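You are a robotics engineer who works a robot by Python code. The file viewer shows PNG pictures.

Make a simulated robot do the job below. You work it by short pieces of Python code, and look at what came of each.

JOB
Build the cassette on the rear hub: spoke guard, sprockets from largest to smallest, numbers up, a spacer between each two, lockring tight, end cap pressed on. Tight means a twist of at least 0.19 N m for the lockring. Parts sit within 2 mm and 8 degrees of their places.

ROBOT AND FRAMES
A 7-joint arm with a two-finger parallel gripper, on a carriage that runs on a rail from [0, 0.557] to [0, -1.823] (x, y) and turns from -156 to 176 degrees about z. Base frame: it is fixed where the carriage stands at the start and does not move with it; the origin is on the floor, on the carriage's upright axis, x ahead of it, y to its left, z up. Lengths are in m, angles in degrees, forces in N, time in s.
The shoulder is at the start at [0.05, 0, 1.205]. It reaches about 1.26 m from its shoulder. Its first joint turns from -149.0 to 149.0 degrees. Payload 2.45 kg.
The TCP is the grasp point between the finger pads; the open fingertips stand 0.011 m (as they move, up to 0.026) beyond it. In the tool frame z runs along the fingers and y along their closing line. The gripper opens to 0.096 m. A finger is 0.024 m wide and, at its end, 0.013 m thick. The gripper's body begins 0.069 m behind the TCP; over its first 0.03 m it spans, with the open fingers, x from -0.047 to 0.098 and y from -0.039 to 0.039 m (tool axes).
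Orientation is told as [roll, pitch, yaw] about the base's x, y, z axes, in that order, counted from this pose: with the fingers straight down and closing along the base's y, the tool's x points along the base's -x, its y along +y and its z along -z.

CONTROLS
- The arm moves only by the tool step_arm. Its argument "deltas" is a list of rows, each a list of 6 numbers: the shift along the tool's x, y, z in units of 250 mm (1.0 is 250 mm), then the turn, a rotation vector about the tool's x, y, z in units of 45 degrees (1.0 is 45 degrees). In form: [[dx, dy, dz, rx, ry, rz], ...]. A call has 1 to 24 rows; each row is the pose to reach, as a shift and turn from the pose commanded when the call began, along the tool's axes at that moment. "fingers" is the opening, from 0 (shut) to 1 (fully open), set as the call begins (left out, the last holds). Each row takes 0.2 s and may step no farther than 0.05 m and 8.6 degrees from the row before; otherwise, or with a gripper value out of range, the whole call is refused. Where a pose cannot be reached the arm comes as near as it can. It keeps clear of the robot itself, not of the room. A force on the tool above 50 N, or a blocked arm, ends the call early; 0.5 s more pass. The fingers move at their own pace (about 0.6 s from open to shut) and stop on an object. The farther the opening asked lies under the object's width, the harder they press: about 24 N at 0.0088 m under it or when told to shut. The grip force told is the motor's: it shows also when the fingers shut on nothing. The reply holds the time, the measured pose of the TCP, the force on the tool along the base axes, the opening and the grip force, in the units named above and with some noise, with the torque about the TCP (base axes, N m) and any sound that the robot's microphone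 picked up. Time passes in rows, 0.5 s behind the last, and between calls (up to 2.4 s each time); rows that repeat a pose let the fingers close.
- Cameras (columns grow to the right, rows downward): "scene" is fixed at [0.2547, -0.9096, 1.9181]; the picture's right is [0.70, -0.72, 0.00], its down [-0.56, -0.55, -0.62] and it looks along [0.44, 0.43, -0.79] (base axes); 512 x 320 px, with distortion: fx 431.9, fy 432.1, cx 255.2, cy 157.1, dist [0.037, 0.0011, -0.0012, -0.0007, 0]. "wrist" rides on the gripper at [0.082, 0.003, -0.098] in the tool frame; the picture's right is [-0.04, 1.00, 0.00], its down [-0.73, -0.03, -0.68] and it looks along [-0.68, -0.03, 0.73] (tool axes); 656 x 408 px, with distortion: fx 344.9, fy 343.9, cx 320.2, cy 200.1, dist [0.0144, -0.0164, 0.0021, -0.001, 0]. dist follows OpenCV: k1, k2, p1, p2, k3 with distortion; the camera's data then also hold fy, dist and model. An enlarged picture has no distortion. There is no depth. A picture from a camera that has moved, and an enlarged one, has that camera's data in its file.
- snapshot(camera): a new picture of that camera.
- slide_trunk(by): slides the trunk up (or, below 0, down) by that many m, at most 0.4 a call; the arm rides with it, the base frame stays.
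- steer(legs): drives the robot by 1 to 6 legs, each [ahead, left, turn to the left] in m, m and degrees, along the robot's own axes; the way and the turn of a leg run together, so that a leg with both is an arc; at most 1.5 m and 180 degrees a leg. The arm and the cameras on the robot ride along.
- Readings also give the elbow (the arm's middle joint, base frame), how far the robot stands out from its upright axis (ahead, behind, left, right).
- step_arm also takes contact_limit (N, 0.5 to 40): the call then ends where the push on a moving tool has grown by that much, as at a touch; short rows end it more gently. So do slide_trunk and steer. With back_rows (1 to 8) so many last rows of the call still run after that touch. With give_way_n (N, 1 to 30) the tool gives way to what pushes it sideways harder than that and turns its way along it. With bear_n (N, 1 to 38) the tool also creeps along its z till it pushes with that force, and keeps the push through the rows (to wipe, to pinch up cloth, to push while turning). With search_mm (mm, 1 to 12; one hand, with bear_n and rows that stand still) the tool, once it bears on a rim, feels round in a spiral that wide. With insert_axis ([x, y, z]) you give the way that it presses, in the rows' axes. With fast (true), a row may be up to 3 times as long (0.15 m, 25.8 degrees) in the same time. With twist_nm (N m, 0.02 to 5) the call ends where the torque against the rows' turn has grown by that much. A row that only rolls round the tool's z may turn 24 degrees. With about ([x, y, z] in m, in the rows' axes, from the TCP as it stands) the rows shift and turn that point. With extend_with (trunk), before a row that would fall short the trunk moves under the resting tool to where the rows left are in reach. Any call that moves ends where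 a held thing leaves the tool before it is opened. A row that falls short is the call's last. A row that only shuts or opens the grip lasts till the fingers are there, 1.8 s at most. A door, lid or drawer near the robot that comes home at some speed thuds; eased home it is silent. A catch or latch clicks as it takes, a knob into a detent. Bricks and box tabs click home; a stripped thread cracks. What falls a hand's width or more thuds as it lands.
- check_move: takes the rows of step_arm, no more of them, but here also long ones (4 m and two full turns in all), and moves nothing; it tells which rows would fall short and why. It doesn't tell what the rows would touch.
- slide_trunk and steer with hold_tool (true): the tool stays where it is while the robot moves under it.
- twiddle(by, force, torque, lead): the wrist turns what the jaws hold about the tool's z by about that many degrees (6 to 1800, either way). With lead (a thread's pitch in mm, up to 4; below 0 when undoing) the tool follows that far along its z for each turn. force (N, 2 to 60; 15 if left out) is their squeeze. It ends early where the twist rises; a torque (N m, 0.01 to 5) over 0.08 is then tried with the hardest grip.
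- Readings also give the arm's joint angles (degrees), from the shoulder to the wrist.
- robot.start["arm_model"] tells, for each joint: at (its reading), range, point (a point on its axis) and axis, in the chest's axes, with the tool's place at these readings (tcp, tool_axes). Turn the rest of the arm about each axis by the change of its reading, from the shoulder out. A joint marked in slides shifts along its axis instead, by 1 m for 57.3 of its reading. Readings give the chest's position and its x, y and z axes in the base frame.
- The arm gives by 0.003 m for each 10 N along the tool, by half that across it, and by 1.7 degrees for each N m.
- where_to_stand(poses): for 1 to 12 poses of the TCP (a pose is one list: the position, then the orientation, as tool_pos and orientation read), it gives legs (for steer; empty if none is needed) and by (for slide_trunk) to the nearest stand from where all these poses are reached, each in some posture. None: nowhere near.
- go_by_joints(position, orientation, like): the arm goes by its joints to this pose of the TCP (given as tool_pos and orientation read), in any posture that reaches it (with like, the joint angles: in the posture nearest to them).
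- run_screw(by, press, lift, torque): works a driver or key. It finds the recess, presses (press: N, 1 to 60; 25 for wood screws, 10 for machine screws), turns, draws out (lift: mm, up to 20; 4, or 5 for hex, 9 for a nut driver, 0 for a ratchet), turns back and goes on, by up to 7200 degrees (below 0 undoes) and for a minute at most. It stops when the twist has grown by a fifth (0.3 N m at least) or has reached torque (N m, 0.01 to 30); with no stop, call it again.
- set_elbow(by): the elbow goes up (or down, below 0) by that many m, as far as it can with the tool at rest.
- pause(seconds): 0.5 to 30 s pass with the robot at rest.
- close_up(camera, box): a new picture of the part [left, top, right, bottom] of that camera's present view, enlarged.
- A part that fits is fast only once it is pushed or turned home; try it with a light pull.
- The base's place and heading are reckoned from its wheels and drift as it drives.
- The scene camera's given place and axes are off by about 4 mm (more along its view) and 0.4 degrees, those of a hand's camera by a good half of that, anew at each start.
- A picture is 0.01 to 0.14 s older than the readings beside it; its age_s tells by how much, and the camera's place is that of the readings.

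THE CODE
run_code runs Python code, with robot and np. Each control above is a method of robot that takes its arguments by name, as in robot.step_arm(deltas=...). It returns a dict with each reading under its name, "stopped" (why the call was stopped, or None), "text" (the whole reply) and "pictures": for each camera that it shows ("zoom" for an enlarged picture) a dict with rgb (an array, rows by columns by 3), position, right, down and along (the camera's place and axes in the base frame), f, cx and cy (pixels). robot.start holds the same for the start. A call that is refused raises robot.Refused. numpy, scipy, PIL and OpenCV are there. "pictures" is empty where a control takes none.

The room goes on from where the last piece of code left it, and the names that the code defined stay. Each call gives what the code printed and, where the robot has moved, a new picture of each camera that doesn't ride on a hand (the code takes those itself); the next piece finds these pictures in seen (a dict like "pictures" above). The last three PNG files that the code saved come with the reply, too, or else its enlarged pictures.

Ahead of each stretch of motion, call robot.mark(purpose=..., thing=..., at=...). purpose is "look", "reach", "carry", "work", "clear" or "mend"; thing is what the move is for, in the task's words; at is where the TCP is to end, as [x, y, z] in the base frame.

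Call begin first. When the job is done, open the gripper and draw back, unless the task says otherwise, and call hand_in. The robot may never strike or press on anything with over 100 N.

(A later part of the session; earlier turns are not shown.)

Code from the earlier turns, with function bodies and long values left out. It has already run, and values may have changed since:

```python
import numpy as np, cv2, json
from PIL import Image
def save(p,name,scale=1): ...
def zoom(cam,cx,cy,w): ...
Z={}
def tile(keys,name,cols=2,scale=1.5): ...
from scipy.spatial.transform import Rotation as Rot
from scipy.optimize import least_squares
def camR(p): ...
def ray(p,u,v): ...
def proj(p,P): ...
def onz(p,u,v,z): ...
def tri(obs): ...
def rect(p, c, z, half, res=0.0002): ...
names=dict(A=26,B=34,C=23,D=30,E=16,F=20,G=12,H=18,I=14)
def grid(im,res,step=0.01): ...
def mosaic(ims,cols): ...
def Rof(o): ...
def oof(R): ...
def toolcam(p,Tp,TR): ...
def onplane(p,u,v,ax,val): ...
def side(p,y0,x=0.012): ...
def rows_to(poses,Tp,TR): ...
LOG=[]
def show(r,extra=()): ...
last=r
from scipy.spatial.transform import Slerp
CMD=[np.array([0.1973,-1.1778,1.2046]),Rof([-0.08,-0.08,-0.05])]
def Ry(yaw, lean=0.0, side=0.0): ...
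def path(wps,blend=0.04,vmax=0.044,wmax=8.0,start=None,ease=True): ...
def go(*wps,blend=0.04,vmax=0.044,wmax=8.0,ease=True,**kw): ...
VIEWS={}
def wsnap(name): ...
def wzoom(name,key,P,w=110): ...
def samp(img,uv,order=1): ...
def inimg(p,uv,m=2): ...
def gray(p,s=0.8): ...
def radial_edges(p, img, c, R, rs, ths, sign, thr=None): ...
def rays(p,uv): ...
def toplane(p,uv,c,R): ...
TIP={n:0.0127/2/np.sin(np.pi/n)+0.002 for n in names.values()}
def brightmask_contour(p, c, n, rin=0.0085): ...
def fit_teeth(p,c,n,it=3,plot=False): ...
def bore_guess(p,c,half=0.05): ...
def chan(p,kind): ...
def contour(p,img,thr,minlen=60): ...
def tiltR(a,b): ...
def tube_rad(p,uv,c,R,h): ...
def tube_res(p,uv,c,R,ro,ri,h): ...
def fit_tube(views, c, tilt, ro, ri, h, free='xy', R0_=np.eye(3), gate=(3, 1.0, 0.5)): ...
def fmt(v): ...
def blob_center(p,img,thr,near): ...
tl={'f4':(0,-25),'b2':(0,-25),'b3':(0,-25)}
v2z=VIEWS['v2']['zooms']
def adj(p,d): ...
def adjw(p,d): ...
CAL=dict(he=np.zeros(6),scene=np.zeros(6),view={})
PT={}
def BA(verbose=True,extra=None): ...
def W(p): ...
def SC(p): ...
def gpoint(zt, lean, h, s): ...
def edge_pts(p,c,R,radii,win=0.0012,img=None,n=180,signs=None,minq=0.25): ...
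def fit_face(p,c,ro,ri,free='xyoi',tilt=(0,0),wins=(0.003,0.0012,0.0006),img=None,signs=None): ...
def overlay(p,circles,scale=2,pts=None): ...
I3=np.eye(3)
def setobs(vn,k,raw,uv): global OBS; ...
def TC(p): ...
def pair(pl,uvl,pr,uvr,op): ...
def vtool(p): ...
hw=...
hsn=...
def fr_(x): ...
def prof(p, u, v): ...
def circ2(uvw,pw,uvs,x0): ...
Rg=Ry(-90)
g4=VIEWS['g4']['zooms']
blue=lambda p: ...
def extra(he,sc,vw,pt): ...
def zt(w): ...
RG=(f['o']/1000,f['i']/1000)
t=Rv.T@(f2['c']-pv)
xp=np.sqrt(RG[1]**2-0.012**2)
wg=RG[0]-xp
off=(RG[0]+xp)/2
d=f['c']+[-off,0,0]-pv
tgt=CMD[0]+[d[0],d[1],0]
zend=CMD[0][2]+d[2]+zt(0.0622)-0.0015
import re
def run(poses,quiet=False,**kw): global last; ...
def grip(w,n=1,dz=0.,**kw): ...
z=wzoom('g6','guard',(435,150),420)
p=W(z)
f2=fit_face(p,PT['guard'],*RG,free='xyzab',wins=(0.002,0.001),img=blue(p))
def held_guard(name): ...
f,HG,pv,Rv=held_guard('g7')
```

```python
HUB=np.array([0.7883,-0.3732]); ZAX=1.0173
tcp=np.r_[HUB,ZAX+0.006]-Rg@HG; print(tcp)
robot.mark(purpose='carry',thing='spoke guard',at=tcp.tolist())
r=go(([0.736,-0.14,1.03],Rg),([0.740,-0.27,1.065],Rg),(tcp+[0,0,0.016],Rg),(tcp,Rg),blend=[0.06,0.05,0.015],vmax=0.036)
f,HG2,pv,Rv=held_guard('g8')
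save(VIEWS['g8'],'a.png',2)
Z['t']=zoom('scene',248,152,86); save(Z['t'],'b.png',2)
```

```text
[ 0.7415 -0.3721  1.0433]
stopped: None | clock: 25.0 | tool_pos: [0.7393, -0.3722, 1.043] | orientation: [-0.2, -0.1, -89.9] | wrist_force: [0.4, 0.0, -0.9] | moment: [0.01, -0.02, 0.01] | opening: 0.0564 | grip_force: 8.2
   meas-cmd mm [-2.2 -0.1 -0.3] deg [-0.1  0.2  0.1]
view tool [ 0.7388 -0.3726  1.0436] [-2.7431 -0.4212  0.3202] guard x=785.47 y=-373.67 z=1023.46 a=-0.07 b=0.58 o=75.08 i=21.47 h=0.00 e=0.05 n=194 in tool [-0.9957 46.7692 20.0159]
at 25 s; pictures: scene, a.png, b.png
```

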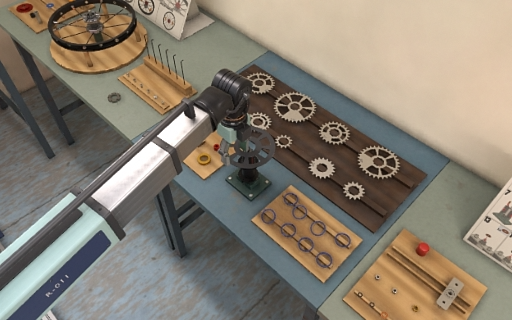

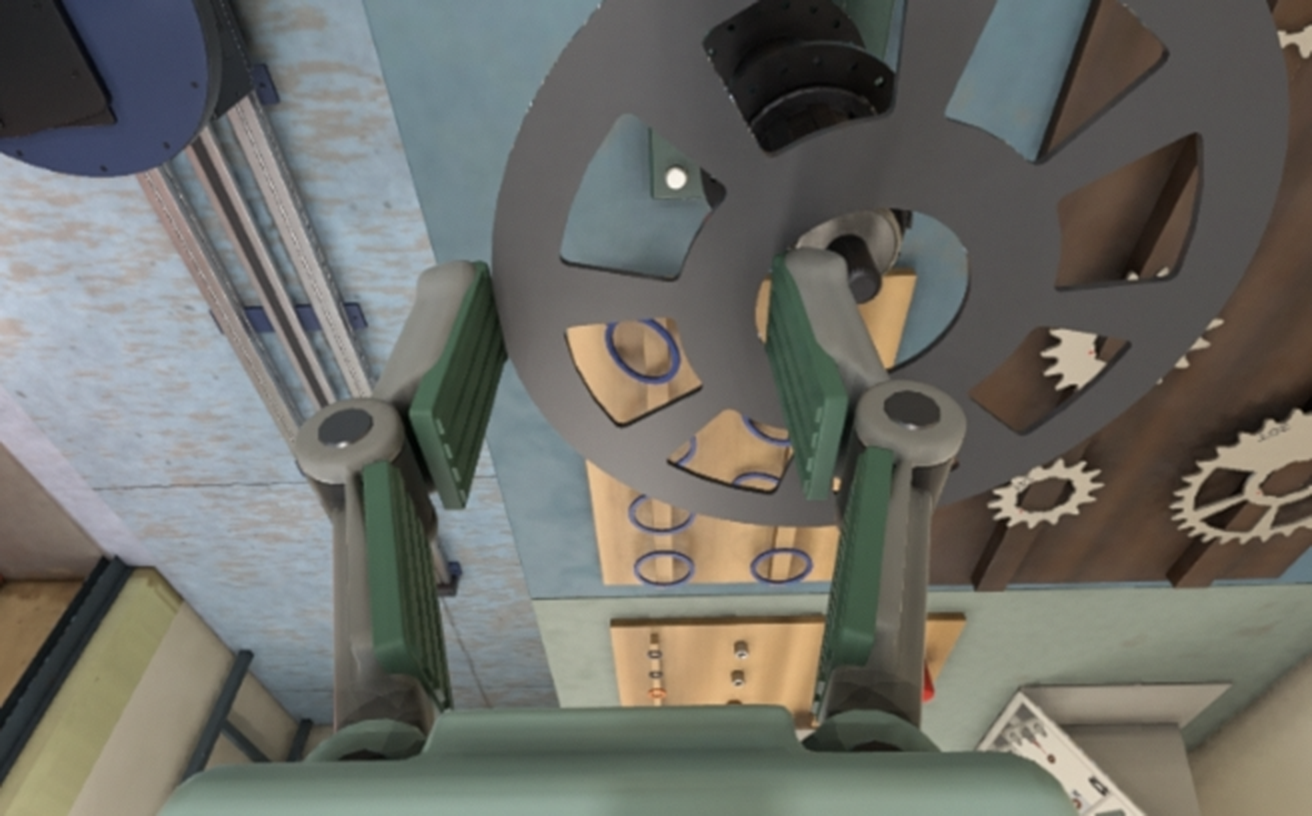

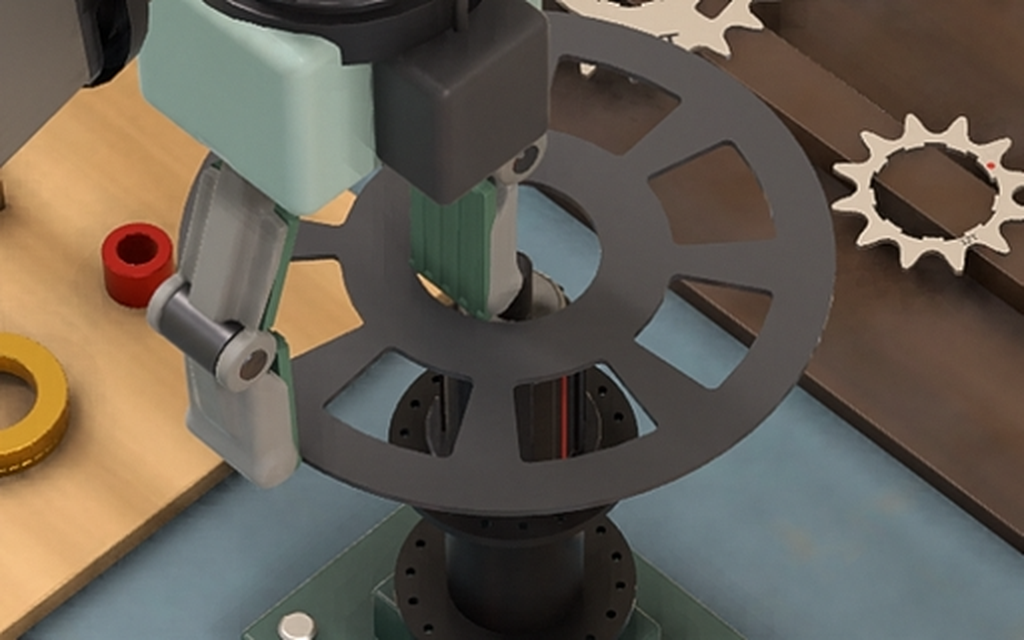

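```python
for k,uv in {'axle':(430,130),'bolt':(338,89),'I':(523,247),'f1':(331,270),'b1':(391,283),'flange':(400,40)}.items(): wzoom('g8',k,uv,110)
g8=VIEWS['g8']['zooms']
p=W(g8['axle'])
Image.fromarray(overlay(p,[(np.r_[HUB,ZAX],I3,0.0035),(np.r_[HUB,ZAX-0.0015],I3,0.0049),(np.r_[HUB,1.0025],I3,0.0049),(np.r_[HUB,1.0012],I3,0.0124)])).save('a.png')
ps=SC(Z['t']); fs=fit_face(ps,f['c'],*RG,free='xy',wins=(0.003,0.0015,0.001),img=blue(ps)); print('scene',fmt(fs))
Image.fromarray(overlay(ps,[(fs['c'],I3,RG[0]),(fs['c'],I3,RG[1])])).save('b.png')
q=W(g8['I']); c,ph,dr,e=fit_teeth(q,bore_guess(q,PT['I']),14); print('I',(c-PT['I'])*1000,ph,dr,e)
for k,zk in (('f1','f1'),('f2','f1'),('b1','b1')):
    q=W(g8[zk]); ff=fit_tube([(q,contour(q,chan(q,'blue'),2))],PT[k],(0,0),0.0206,0.0174,0.0018,free='xyoih'); print(k,(ff['c']-PT[k])*1000,fmt(ff))
q=W(g8['bolt']); uvb=blob_center(q,gray(q),150,(328,206)); print(uvb,(onz(q,*uvb,PT['bolt1'][2]-0.0007)-PT['bolt1'])*1000)
save(g8['flange'],'c.png',2)
```

```text
scene x=785.92 y=-373.58 z=1023.46 a=0.00 b=0.00 o=75.08 i=21.47 h=0.00 e=0.12 n=151
I [-1.7011 -0.9631  0.    ] -9.310299907297306 -3.2251760971533976 0.04611564589230576
f1 [-1.8647 -1.6278  0.    ] x=741.20 y=-698.67 z=872.32 a=0.00 b=0.00 o=20.78 i=17.92 h=2.05 e=0.09 n=530
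f2 [-1.7348 -1.3517  0.    ] x=741.31 y=-636.46 z=872.32 a=0.00 b=0.00 o=20.81 i=17.88 h=2.04 e=0.07 n=431
b1 [-1.6973 -1.6099  0.    ] x=821.34 y=-698.66 z=872.33 a=0.00 b=0.00 o=20.72 i=17.93 h=2.17 e=0.09 n=535
(np.float64(326.8723244461134), np.float64(207.8531731130304)) [-1.8645 -0.9216 -0.7   ]
at 25 s; pictures: a.png, b.png, c.png
```

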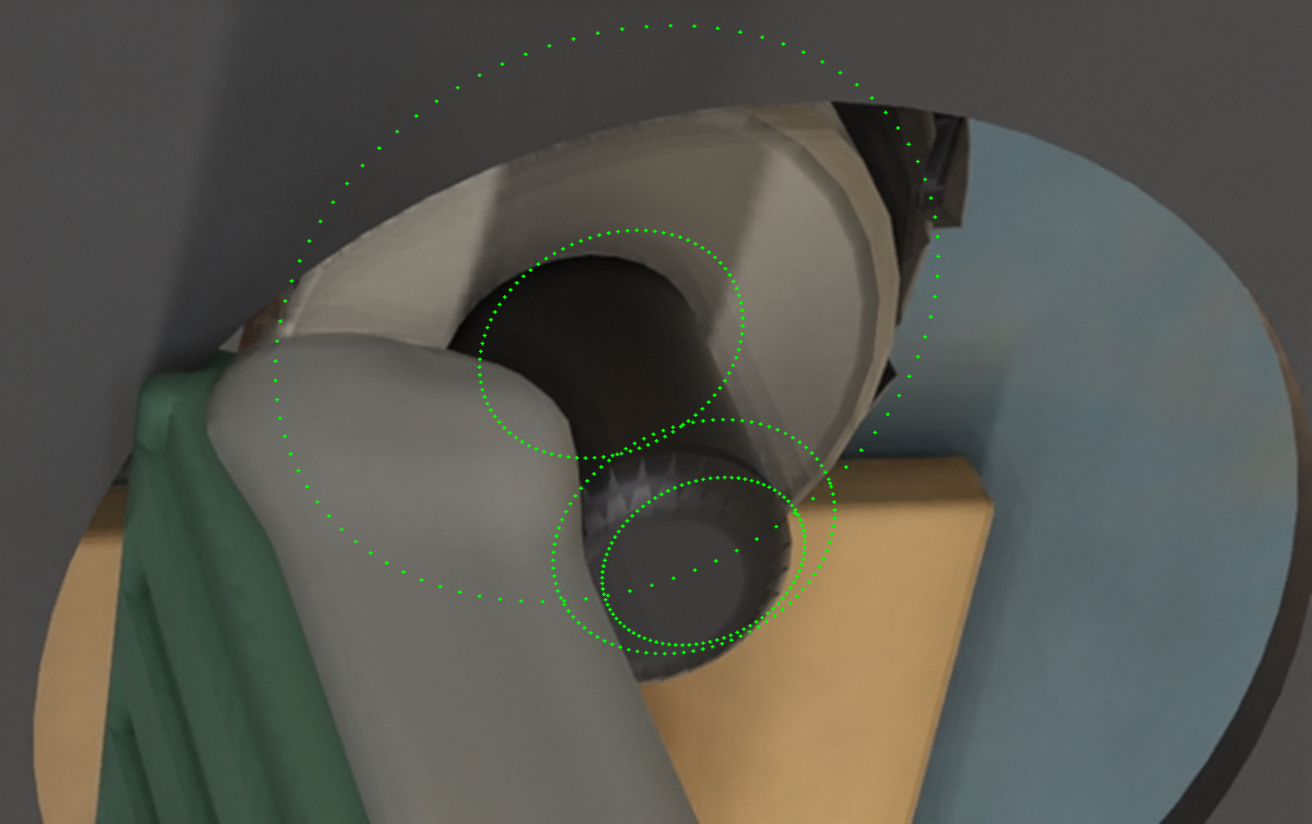

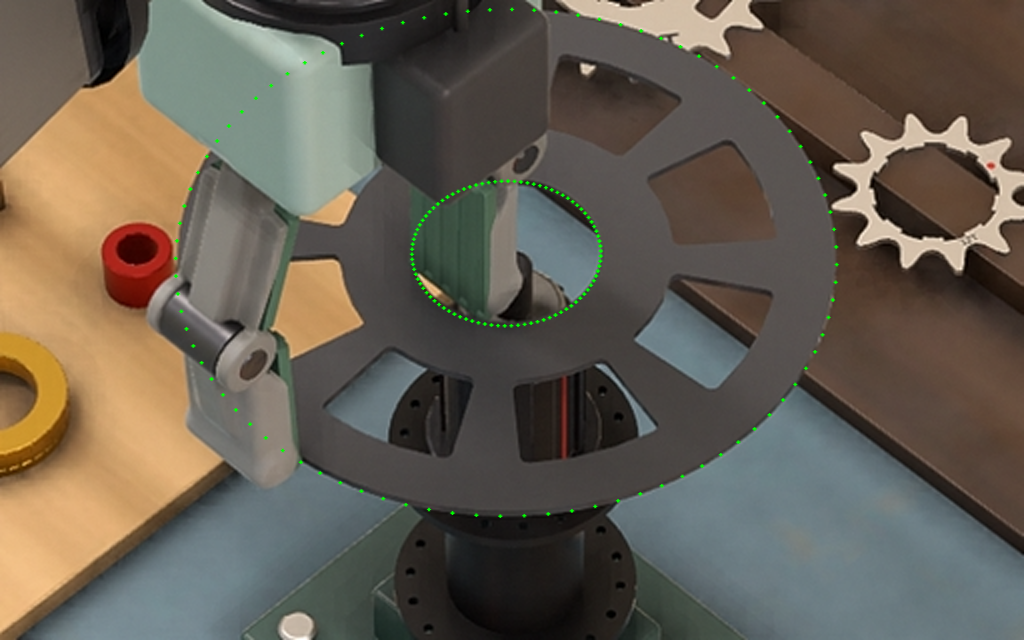

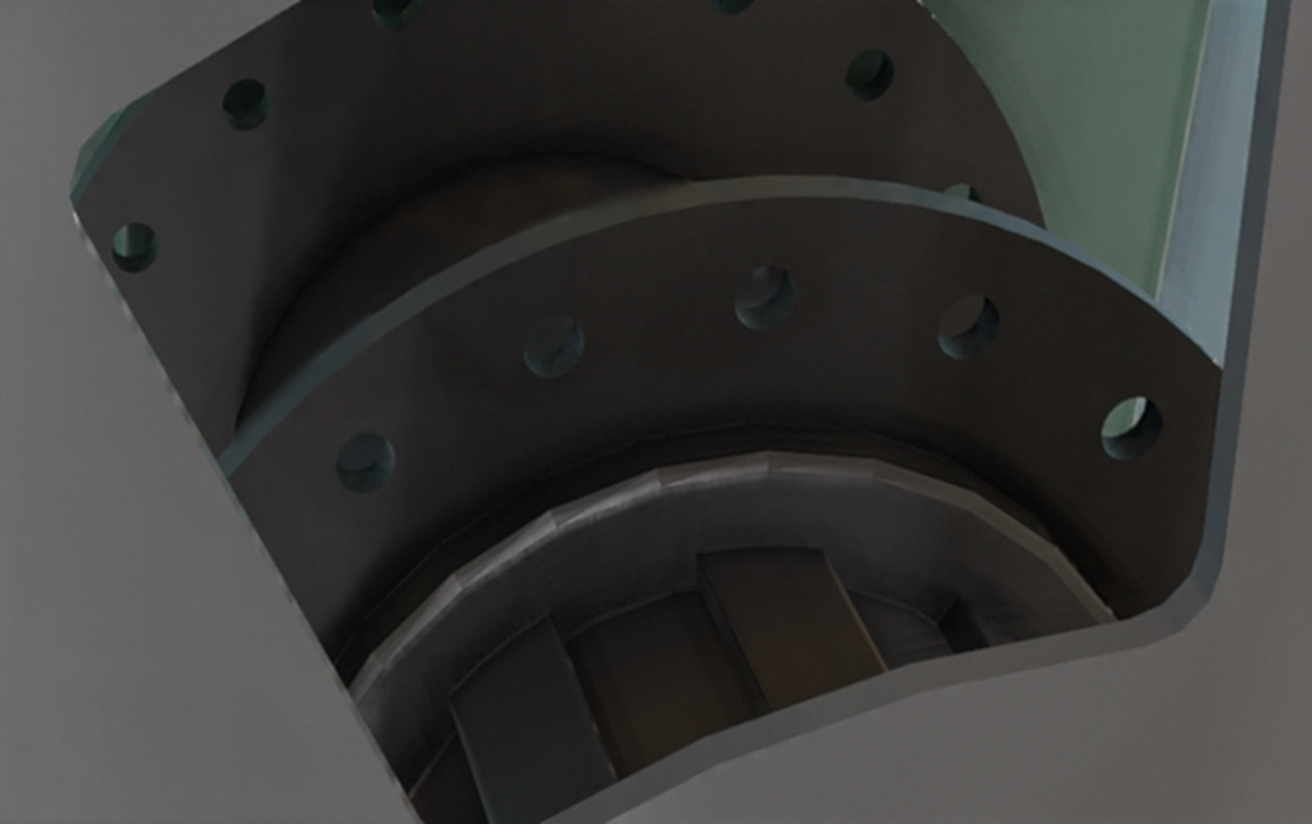

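```python
q=W(g8['I']); c,ph,dr,e=fit_teeth(q,bore_guess(q,PT['I']),14); setobs('g8','I',g8['I'],proj(q,c)[0])
for k,zk in (('f1','f1'),('f2','f1'),('b1','b1')):
    q=W(g8[zk]); ff=fit_tube([(q,contour(q,chan(q,'blue'),2))],PT[k],(0,0),0.0206,0.0174,0.0018,free='xyoih'); setobs('g8',k,g8[zk],proj(q,ff['c'])[0])
q=W(g8['bolt']); setobs('g8','bolt1',g8['bolt'],proj(q,onz(q,*uvb,PT['bolt1'][2]-0.0008)+[0,0,0.0008])[0])
setobs('g8','axle',g8['axle'],np.array([667,582])/2-0.25)
setobs('g8','hg8',VIEWS['g8']['zooms']['guard'],proj(W(VIEWS['g8']['zooms']['guard']),f['c'])[0]); setobs('scene','hg8',Z['t'],proj(ps,fs['c'])[0])
he_old=CAL['he'].copy(); BA(True,extra)
def WV(p,vn): return adjw(W(p),CAL['view'][vn])
hp=WV(v2z['hub'],'v2'); hs=SC(Z['hub2']); h8=WV(g8['flange'],'g8')
h8uv=np.array([(365,462),(553,346),(765,297),(968,326),(1131,428)])/2-0.25
def fr_(x):
    c=np.array(x[:3])/1000; return np.concatenate([np.linalg.norm(toplane(a,b,c,I3),axis=1)*1000-x[3] for a,b in((hp,hw),(hs,hsn),(h8,h8uv))])
s=least_squares(fr_,[788,-373,950,26]); print('flange',s.x,s.fun.round(2))
q=WV(VIEWS['g8']['zooms']['guard'],'g8'); f2=fit_face(q,PT['hg8'],*RG,free='xyzab',wins=(0.002,0.001),img=blue(q)); print(fmt(f2))
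for k in range(5):
    d=toplane(h8,np.array([(697,555),(823,549),(450,690),(552,621),(958,598)])[k:k+1]/2,np.r_[s.x[:2]/1000,s.x[2]/1000+0.0042],I3)[0]; print(np.hypot(*d)*1000,np.degrees(np.arctan2(d[1],d[0])))
```

```text
he [ 2.065  -0.4191  0.0339  0.1868 -0.1363  0.1975] sd [0.2322 1.1645 1.2424 0.0695 0.0837 0.0838]
scene [ 5.7397 -0.7435  0.423   0.0151 -0.4228  0.0381] cost 25.501064181715442 70
g1 [-0.0332  0.0622 -0.1558  0.0039  0.0092 -0.0177]
g4 [-0.1606 -0.2682  0.1114 -0.0102  0.0042 -0.0116]
g8 [ 0.5795  0.0715 -0.3679  0.008  -0.0571  0.0454]
v1 [ 0.096  -0.0978 -0.4487 -0.029   0.03   -0.0003]
v2 [-0.4719  0.2317  1.0966  0.0035 -0.015  -0.0269]
A [1112.3268 -103.9311  874.1923] [1.  1.  1.9]
B [1112.234  -273.8931  874.1894] [1.  0.8 1.9]
C [1112.0945 -443.5992  874.1786] [1.  0.7 1.9]
D [1112.1238 -613.3556  874.1955] [1.1 0.9 1.9]
E [ 972.5619 -104.0435  874.1856] [0.8 0.8 1.9]
F [ 972.6019 -233.6096  874.1987] [0.7 0.6 1.9]
G [ 969.2563 -350.6697  874.2061] [0.7 0.6 1.9]
H [ 972.4623 -504.5178  874.2005] [0.8 0.6 1.9]
I [ 972.2279 -623.227   874.184 ] [0.9 0.7 1.9]
axle [ 787.8889 -373.2906 1017.9262] [0.6 0.5 1.8]
b1 [ 822.3321 -696.878   872.7112] [0.8 0.8 1.9]
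b2 [ 804.4792 -625.9859  869.3401] [0.7 0.6 2. ]
b3 [ 807.8811 -556.5782  870.2246] [0.6 0.5 1.9]
b4 [ 822.5777 -511.1949  872.699 ] [0.6 0.5 1.9]
bolt1 [ 753.53   -417.2485  867.722 ] [0.4 0.4 1.9]
bolt2 [ 753.47   -329.5278  867.7531] [0.4 0.4 1.9]
bolt3 [ 821.5956 -417.493   867.7023] [0.5 0.4 1.9]
f1 [ 742.4758 -696.8153  872.6917] [0.7 0.7 1.9]
f2 [ 742.5265 -634.9277  872.6861] [0.6 0.6 1.9]
f3 [ 742.5907 -573.0781  872.6949] [0.6 0.5 1.9]
f4 [ 734.8054 -503.9098  872.956 ] [3.4 2.7 7.5]
guard [778.8057 -94.2555 874.2477] [0.5 0.6 1.8]
hdot [ 789.1813 -386.7218  995.6233] [0.6 0.4 1.8]
hg8 [ 786.1326 -373.3585 1023.286 ] [0.4 0.4 1.7]
lock [ 747.3397 -219.1993  870.0319] [0.5 0.6 1.8]
flange [ 787.7111 -373.3994  952.5341   25.9983] [-0.11 -0.07  0.   -0.   -0.03  0.04  0.01 -0.01 -0.02  0.12  0.03  0.05 -0.05  0.09 -0.15  0.04  0.01 -0.06 -0.13 -0.02 -0.12 -0.01  0.1   0.13  0.09  0.09
  0.02  0.17  0.07  0.   -0.09 -0.21]
x=786.24 y=-373.45 z=1023.21 a=-0.01 b=0.47 o=75.08 i=21.47 h=0.00 e=0.04 n=194
17.042444876136823 99.40899488954747
17.03819061758661 81.02092942186165
17.349390274205202 138.8958547522344
16.75785021360533 121.77642855138613
16.96593723373656 58.502856563581666
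at 25 s; pictures: none, as the robot has not moved
```

```python
HUB=np.array([0.7878,-0.37335]); ZAX=1.0179
c0=CMD[0].copy(); t1=c0+[0.0009,0,-0.002]; t2=c0+[0.0009,0,-0.0172]
r=go((t1,Rg),(t2,Rg),blend=0.001,vmax=0.005,ease=False,contact_limit=3)
f,HG2,pv,Rv=held_guard('g9')
Z['t']=zoom('scene',248,155,86); ps=SC(Z['t']); fs=fit_face(ps,[0.787,-0.3734,1.02325+CMD[0][2]-c0[2]],*RG,free='xy',wins=(0.003,0.0015,0.001),img=blue(ps)); print('scene',fmt(fs))
z=wzoom('g9','axle',(435,150),130); save(z,'a.png',2); save(Z['t'],'b.png',2)
```

```text
stopped: None | clock: 26.3 | tool_pos: [0.7419, -0.3731, 1.0244] | orientation: [-0.2, -0.1, -89.9] | wrist_force: [0.3, -0.5, 0.2] | moment: [0.01, 0.01, 0.01] | opening: 0.0564 | grip_force: 8.1
   meas-cmd mm [-0.5 -1.  -1.7] deg [-0.1  0.2  0.1]
view tool [ 0.7405 -0.3722  1.0257] [-1.8969 -0.056  -0.4522] guard x=787.26 y=-373.27 z=1005.60 a=-0.07 b=0.47 o=75.08 i=21.47 h=0.00 e=0.05 n=183 in tool [-0.9235 46.7915 19.9459]
scene x=787.06 y=-374.05 z=1006.05 a=0.00 b=0.00 o=75.08 i=21.47 h=0.00 e=0.13 n=153
at 26 s; pictures: scene, a.png, b.png
```

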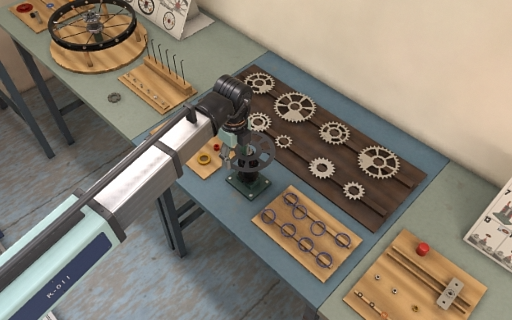

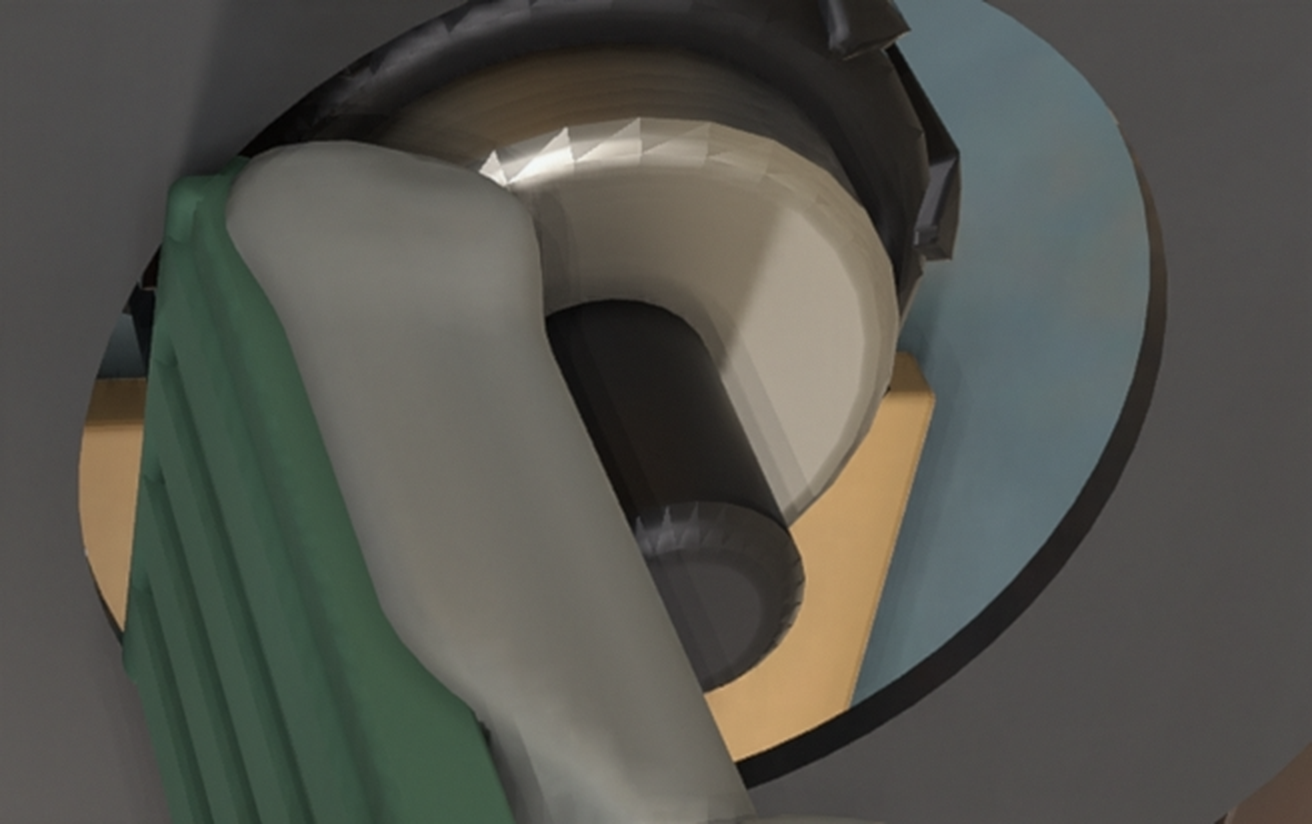

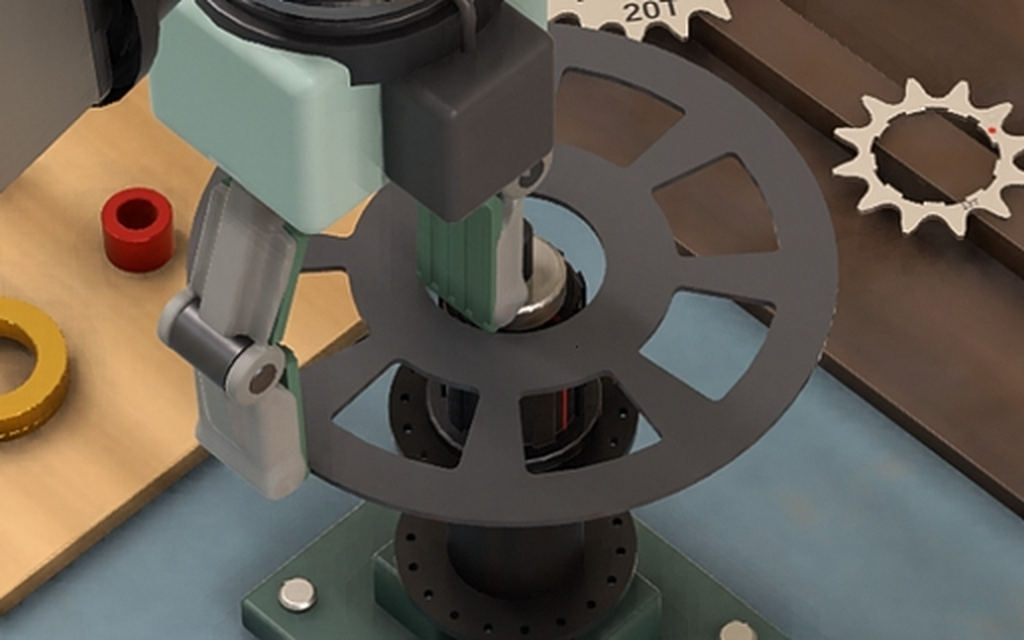

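```python
robot.mark(purpose='clear',thing='spoke guard',at=CMD[0].tolist())
r=grip(0.0598)
p=wsnap('g10'); save(p,'a.png',2)
Z['t']=zoom('scene',248,165,86); ps=SC(Z['t']); save(Z['t'],'b.png',2)
fs=fit_face(ps,np.r_[HUB,0.9545],*RG,free='xyab',wins=(0.004,0.002,0.001),img=blue(ps)); print('scene',fmt(fs))
```

```text
stopped: None | clock: 27.1 | tool_pos: [0.7409, -0.3716, 1.0251] | orientation: [-0.2, -0.1, -89.9] | wrist_force: [-1.7, 0.2, 0.9] | moment: [0.02, -0.02, 0.02] | opening: 0.0592 | grip_force: 0.2
   meas-cmd mm [-1.5  0.5 -1. ] deg [-0.1  0.2  0.1]
   TEXT ['mean force: [-1.29, 0.26, -0.73]']
scene x=787.91 y=-373.04 z=954.50 a=-0.06 b=0.44 o=75.08 i=21.47 h=0.00 e=0.07 n=216
at 27 s; pictures: scene, a.png, b.png
```

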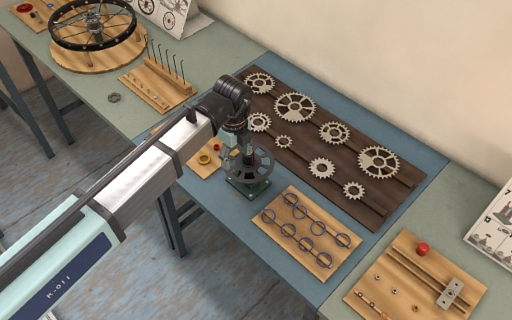

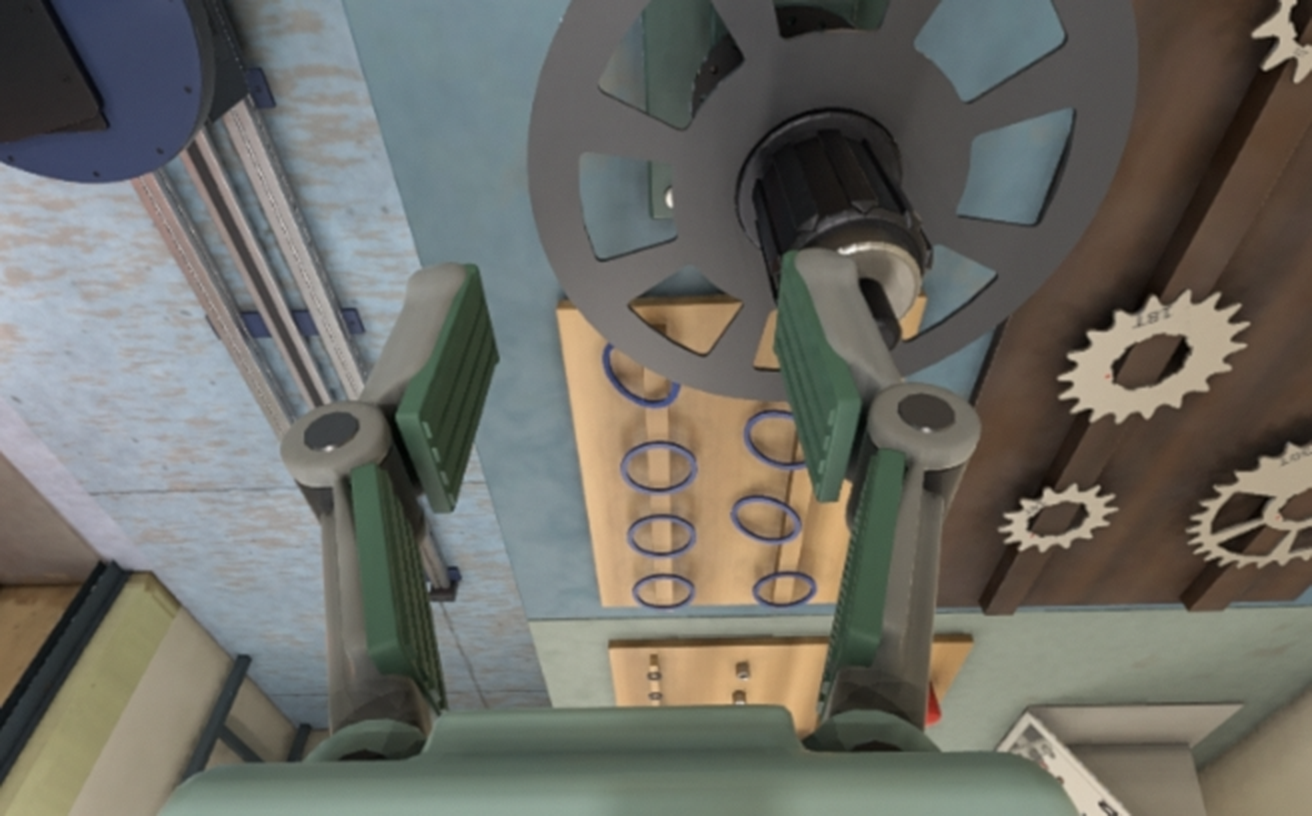

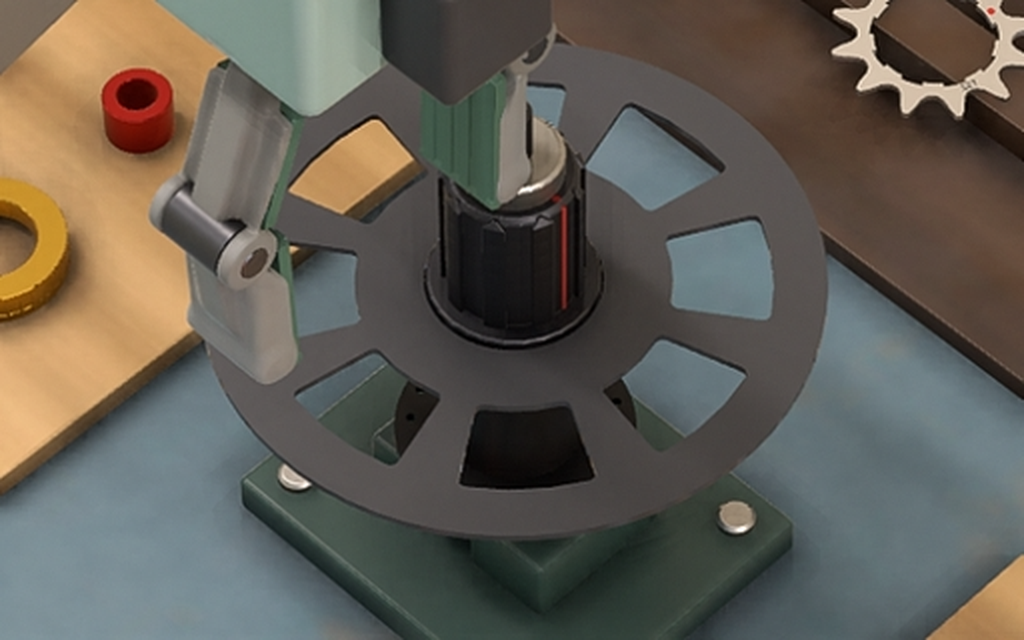

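```python
for k,uv in {'H':(576,178),'I':(529,259),'f3':(330,233),'f1':(331,282),'b1':(392,280),'f4':(322,187),'b3':(385,220),'hub':(418,100)}.items(): wzoom('g10',k,uv,{'H':130,'hub':170}.get(k,110))
wzoom('g10','guard',(417,105),330); g10=VIEWS['g10']['zooms']
def add_sprocket(vn,k,zk=None):
    raw=VIEWS[vn]['zooms'][zk or k]; q=W(raw); g=bore_guess(q,PT[k]); c,ph,dr,e=fit_teeth(q,PT[k] if g is None else g,names[k])
    print(vn,k,((c-PT[k])*1000).round(2),round(ph,2),round(dr,2),round(e,3))
    if e<0.25: setobs(vn,k,raw,proj(q,c)[0])
def add_spacer(vn,k,zk=None):
    raw=VIEWS[vn]['zooms'][zk or k]; q=W(raw); ff=fit_tube([(q,contour(q,chan(q,'blue'),2))],PT[k],tl.get(k,(0,0)),0.0207,0.0178,0.0021,free='xyoi'+('ab' if k in tl else 'h'))
    print(vn,k,((ff['c']-PT[k])*1000).round(2),fmt(ff))
    if ff['e']<0.15 and ff['n']>200: setobs(vn,k,raw,proj(q,ff['c'])[0])
tl={'f4':(0,-28.7),'b2':(0,-18.3),'b3':(0,-20.4)}
add_sprocket('g10','H'); add_sprocket('g10','I')
for k,zk in (('f3','f3'),('f2','f1'),('f1','f1'),('b1','b1'),('b2','b1'),('f4','f4'),('b3','b3')): add_spacer('g10',k,zk)
q=W(g10['guard']); f=fit_face(q,np.r_[HUB,0.9545],*RG,free='xyzab',wins=(0.003,0.001),img=blue(q)); print(fmt(f))
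setobs('g10','gh',g10['guard'],proj(q,f['c'])[0]); setobs('scene','gh',Z['t'],proj(ps,fs['c'])[0])
BA(True,extra); save(g10['hub'],'a.png',2)
```

```text
g10 H [ 0.1  -0.63  0.  ] -7.88 -3.08 0.042
g10 I [ 0.04 -1.02  0.  ] -9.46 -3.12 0.047
g10 f3 [-0.66 -0.44  0.  ] x=741.93 y=-573.52 z=872.69 a=0.00 b=0.00 o=20.82 i=17.83 h=2.12 e=0.08 n=763
g10 f2 [-0.67 -0.54  0.  ] x=741.86 y=-635.47 z=872.69 a=0.00 b=0.00 o=20.81 i=17.82 h=2.05 e=0.07 n=667
g10 f1 [-0.76 -0.86  0.  ] x=741.72 y=-697.67 z=872.69 a=0.00 b=0.00 o=20.76 i=17.95 h=2.12 e=0.11 n=526
g10 b1 [-0.45 -1.19  0.  ] x=821.88 y=-698.07 z=872.71 a=0.00 b=0.00 o=20.72 i=17.97 h=2.21 e=0.10 n=535
g10 b2 [-0.53 -0.13  0.  ] x=803.95 y=-626.12 z=869.34 a=-0.02 b=-18.50 o=20.73 i=17.90 h=2.10 e=0.07 n=684
g10 f4 [-0.31  0.49  0.  ] x=734.49 y=-503.42 z=872.96 a=-0.30 b=-29.35 o=20.85 i=17.70 h=2.10 e=0.04 n=503
g10 b3 [-0.4  -0.06  0.  ] x=807.48 y=-556.63 z=870.22 a=0.03 b=-20.46 o=20.73 i=17.85 h=2.10 e=0.06 n=551
x=787.35 y=-373.42 z=954.26 a=0.08 b=-0.08 o=75.08 i=21.47 h=0.00 e=0.04 n=208
he [ 2.1056 -0.5401  0.1282  0.1859 -0.1452  0.1698] sd [0.2219 1.1431 1.2091 0.0568 0.0796 0.0796]
scene [ 5.4073 -0.6927  0.5619  0.0056 -0.4324  0.0457] cost 30.130770593198864 89
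g1 [-0.0843  0.0564 -0.1174  0.0044  0.0068 -0.0247]
g10 [ 0.4522 -0.2963 -0.1804  0.0403  0.0268  0.0413]
g4 [-0.2289 -0.2642  0.1083 -0.0106  0.0069 -0.0148]
g8 [ 0.4544  0.2329 -0.2924 -0.0071 -0.0754  0.039 ]
v1 [-0.0259 -0.0519 -0.3521 -0.0216  0.0234 -0.0057]
v2 [-0.5859  0.3257  1.0762  0.0206 -0.0253 -0.0366]
A [1112.2528 -103.7625  874.107 ] [1.  0.9 1.9]
B [1112.2041 -273.7494  874.1043] [0.9 0.8 1.9]
C [1112.1125 -443.4797  874.0932] [0.9 0.7 1.9]
D [1112.1876 -613.2758  874.1105] [1.1 0.9 1.9]
E [ 972.44   -103.9049  874.0977] [0.7 0.7 1.9]
F [ 972.5088 -233.4971  874.1132] [0.7 0.6 1.9]
G [ 969.1919 -350.5594  874.1192] [0.6 0.5 1.9]
H [ 972.4402 -504.4446  874.1196] [0.7 0.6 1.9]
I [ 972.2244 -623.1666  874.0978] [0.8 0.7 1.9]
axle [ 787.8031 -373.1671 1017.791 ] [0.6 0.5 1.8]
b1 [ 822.2978 -696.8842  872.6666] [0.7 0.7 1.9]
b2 [ 804.5505 -625.9227  868.9692] [0.6 0.6 1.9]
b3 [ 807.9318 -556.5027  869.9143] [0.5 0.5 1.9]
b4 [ 822.5065 -511.1119  872.6281] [0.5 0.5 1.9]
bolt1 [ 753.4464 -417.1674  867.5843] [0.4 0.4 1.9]
bolt2 [ 753.3834 -329.4314  867.6136] [0.4 0.4 1.9]
bolt3 [ 821.5373 -417.3982  867.5617] [0.5 0.4 1.9]
f1 [ 742.3999 -696.8223  872.6382] [0.7 0.7 1.9]
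f2 [ 742.4512 -634.9108  872.6166] [0.6 0.6 1.9]
f3 [ 742.4786 -573.0621  872.6404] [0.5 0.5 1.9]
f4 [ 734.9527 -503.6689  872.314 ] [0.4 0.4 1.9]
gh [ 787.5902 -373.1179  954.7052] [0.4 0.4 1.8]
guard [778.7024 -94.1749 874.1146] [0.5 0.6 1.8]
hdot [ 789.0873 -386.6024  995.4865] [0.5 0.4 1.8]
hg8 [ 786.0489 -373.2326 1023.1674] [0.4 0.4 1.7]
lock [ 747.2577 -219.1283  869.9128] [0.4 0.6 1.8]
at 27 s; pictures: a.png
```

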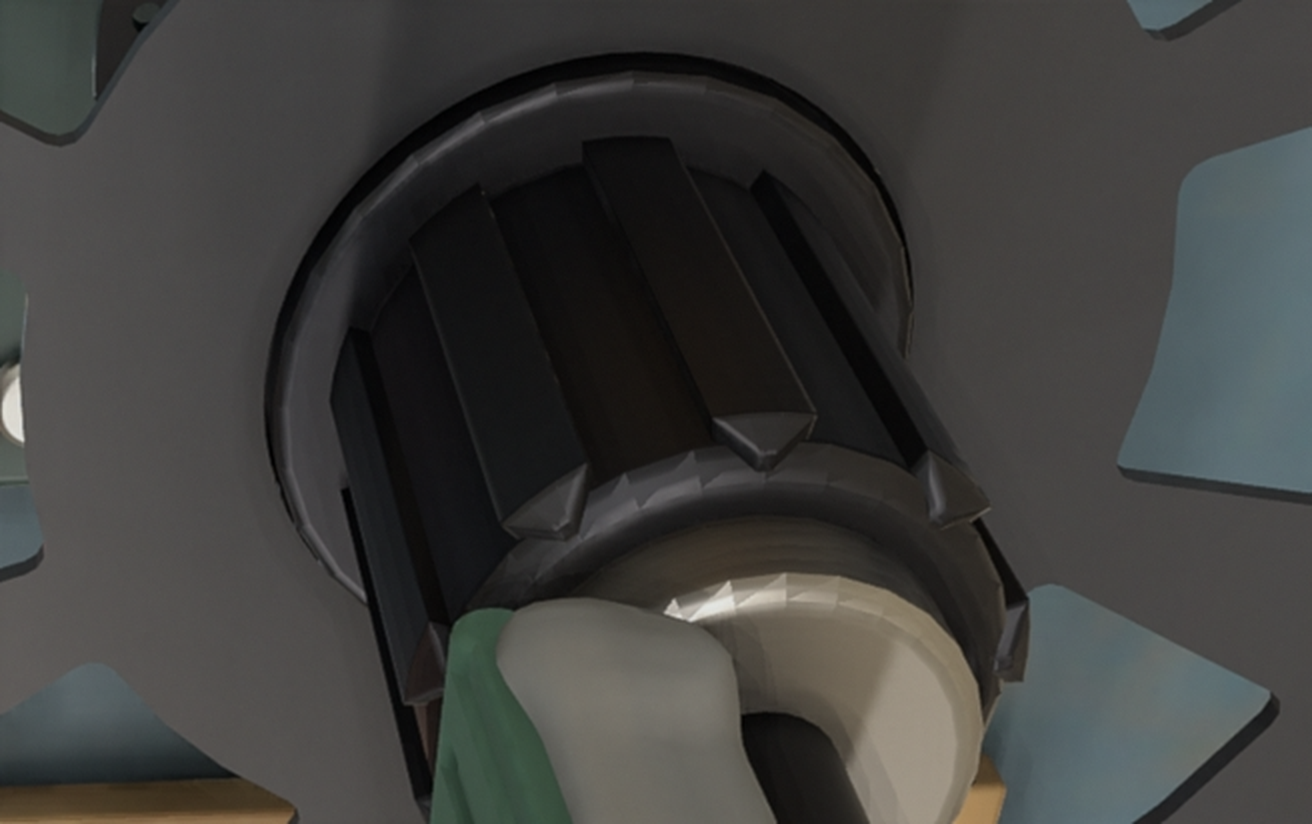

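```python
HUB=np.array([0.7877,-0.3732]); ZAX=1.0178
def polar(p,img,c,r,n=720,R=I3):
    th=np.linspace(0,2*np.pi,n,endpoint=False); uv=proj(p,c+r*(np.outer(np.cos(th),R[:,0])+np.outer(np.sin(th),R[:,1]))); v=samp(img,uv); return th,v,inimg(p,uv)
for nm,q,c in (('now',SC(Z['t']),PT['gh']),('start',SC(Z['guard']),PT['guard'])):
    a=q['rgb'].astype(float); img=np.abs(a[...,0]-a[...,2])+np.abs(a[...,1]-a[...,0]); th,v,ok=polar(q,img,c,0.052); v=np.clip(v,10,25); print(nm,np.degrees(np.angle(((v-v.mean())*np.exp(8j*th)).sum()))/8)
def dot_angle(q,c,R=I3):
    img=chan(q,'red'); rs=np.linspace(0.0155,0.0200,19); best=[]
    V=np.array([polar(q,img,c,r,1440,R)[1] for r in rs]); th=np.linspace(0,2*np.pi,1440,endpoint=False)
    i,j=np.unravel_index(V.argmax(),V.shape); w=np.clip(V-0.6*V.max(),0,None)*(np.abs(np.angle(np.exp(1j*(th-th[j]))))<0.2)
    return np.degrees(np.angle((w*np.exp(1j*th)).sum())),(w.sum(1)@rs)/w.sum()*1000,V.max()
KEY={}
for k in names:
    q=SC(Z[k]); c,ph,dr,e=fit_teeth(q,PT[k],names[k]); a,r_,m=dot_angle(q,c); P_=360/names[k]; KEY[k]=a
    print(k,names[k],'dot',round(a,2),round(r_,2),'teeth',round(ph,2),'rel',round((ph-a+P_/2)%P_-P_/2,2),'dr',round(dr,2))
q=WV(g10['hub'],'g10')
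for (u,v) in [(583,143),(669,139),(411,240),(482,186),(350,328),(763,171)]:
    d=toplane(q,np.array([[u/2-0.25,v/2-0.25]]),np.r_[HUB,0.9567],I3)[0]; print(round(np.hypot(*d)*1000,2),round(np.degrees(np.arctan2(d[1],d[0])),1))
for (u,v) in [(714,419),(817,415),(504,526),(586,464),(927,450),(990,508)]:
    for z in (0.9905,):
        d=toplane(q,np.array([[u/2-0.25,v/2-0.25]]),np.r_[HUB,z],I3)[0]; print('top',round(np.hypot(*d)*1000,2),round(np.degrees(np.arctan2(d[1],d[0])),1))
q=SC(Z['hub2'])
for (u,v) in [(894,400),(895,500),(896,590)]:
    d=ray(q,u/3-0.33,v/3-0.33); o=q['position'][:2]-HUB; A=d[:2]@d[:2]; B=o@d[:2]; t=(-B-np.sqrt(B*B-A*(o@o-0.0159**2)))/A; X=q['position']+t*d; print('stripe',X[2],np.degrees(np.arctan2(*(X[:2]-HUB)[::-1])))
```

```text
now 3.734712698175654
start 19.377166021339203
A 26 dot -5.87 18.15 teeth -3.1 rel 2.77 dr -3.48
B 34 dot -50.88 18.11 teeth 3.21 rel 1.15 dr -3.33
C 23 dot -100.9 18.03 teeth -3.28 rel 3.71 dr -3.31
D 30 dot -135.88 18.02 teeth -2.02 rel 1.86 dr -3.35
E 16 dot -65.79 18.03 teeth 8.73 rel 7.03 dr -3.37
F 20 dot -30.87 18.1 teeth -8.04 rel 4.83 dr -3.4
G 12 dot -15.12 18.1 teeth -4.16 rel 10.96 dr -3.38
H 18 dot -153.73 18.06 teeth -7.78 rel 5.95 dr -3.31
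I 14 dot -120.91 18.06 teeth -9.32 rel 8.73 dr -3.31
16.9 99.0
16.92 80.9
16.85 139.6
16.66 121.3
17.12 162.4
16.94 58.4
top 15.14 96.3
top 15.51 75.9
top 15.25 143.0
top 15.11 122.7
top 16.24 51.7
top 16.92 32.7
stripe 0.9872438680216945 -85.51146911560296
stripe 0.9713708337486795 -84.94615135155061
stripe 0.9567792397586213 -84.36441939984205
at 27 s; pictures: none, as the robot has not moved
```

```python
AX={k:None for k in names}
for k in names:
    q=SC(Z[k]); c,ph,dr,e=fit_teeth(q,PT[k],names[k]); P_=360/names[k]; a=KEY[k]-4.15; AX[k]=a+((ph-P_/2-a+P_/2)%P_-P_/2)
print({names[k]:round(v,2) for k,v in AX.items()})
def tip_radius(q,c,n):
    uv=brightmask_contour(q,c,n); d=toplane(q,uv,c,I3); r=np.hypot(*d.T); r=r[(r<TIP[n]+0.003)&(r>TIP[n]-0.008)]; return np.percentile(r,98.5)
print({names[k]:round(tip_radius(SC(Z[k]),PT[k],names[k])*1000,2) for k in names})
u2=lambda a:np.array([np.cos(np.radians(a)),np.sin(np.radians(a)),0])
al=AX['B']+220+3.7; LEAN=30; Rp=Ry(al-270,LEAN); print(al,Rp@[0,-1,0])
def corner(w): return np.array([-0.0115,0,zt(w)])
w0=0.0616; mid=PT['B']+u2(al)*0.0448
hov=mid+[0,0,0.012]-Rp@corner(0.055)
robot.mark(purpose='clear',thing='spoke guard',at=(CMD[0]+[-0.003,0,0.03]).tolist())
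wps=[(CMD[0]+[-0.003,0,0.04],Rg),([0.88,-0.335,1.06],Ry(-94,10)),(hov+[-0.01,0,0.05],Ry(al-270,27)),(hov,Rp)]
print(robot.check_move(deltas=rows_to(wps,*CMD))['text'])
poses=path(wps,blend=[0.012,0.08,0.04])
r=run(poses[:1],quiet=True) if False else None
robot.mark(purpose='reach',thing='34T sprocket',at=(hov-[0,0,0.0138]).tolist())
r=go((CMD[0]+[-0.003,0,0.012],Rg),*wps,blend=[0.006,0.012,0.08,0.04])
p=wsnap('B1'); save(p,'a.png',2); print((vtool(p)[0]-CMD[0])*1000)
```

```text
{26: np.float64(-10.03), 34: np.float64(-55.02), 23: np.float64(-105.02), 30: np.float64(-140.02), 16: np.float64(-70.02), 20: np.float64(-35.04), 12: np.float64(-19.16), 18: np.float64(-157.78), 14: np.float64(-125.04)}
{26: np.float64(56.02), 34: np.float64(72.37), 23: np.float64(50.13), 30: np.float64(64.23), 16: np.float64(36.03), 20: np.float64(43.99), 12: np.float64(27.95), 18: np.float64(40.06), 14: np.float64(32.03)}
168.6788130036043 [-0.9805  0.1963  0.    ]
every row is in reach
stopped: None | clock: 30.2 | tool_pos: [1.0655, -0.2667, 0.9091] | orientation: [0.0, 29.9, -101.3] | wrist_force: [-1.0, 0.1, 0.0] | moment: [-0.01, 0.0, -0.02] | opening: 0.0596 | grip_force: 0.0
   meas-cmd mm [-2.6 -1.1 -1.2] deg [-0.1   0.02  0.02]
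[-2.8038 -0.7342 -1.3555]
at 30 s; pictures: scene, a.png
```

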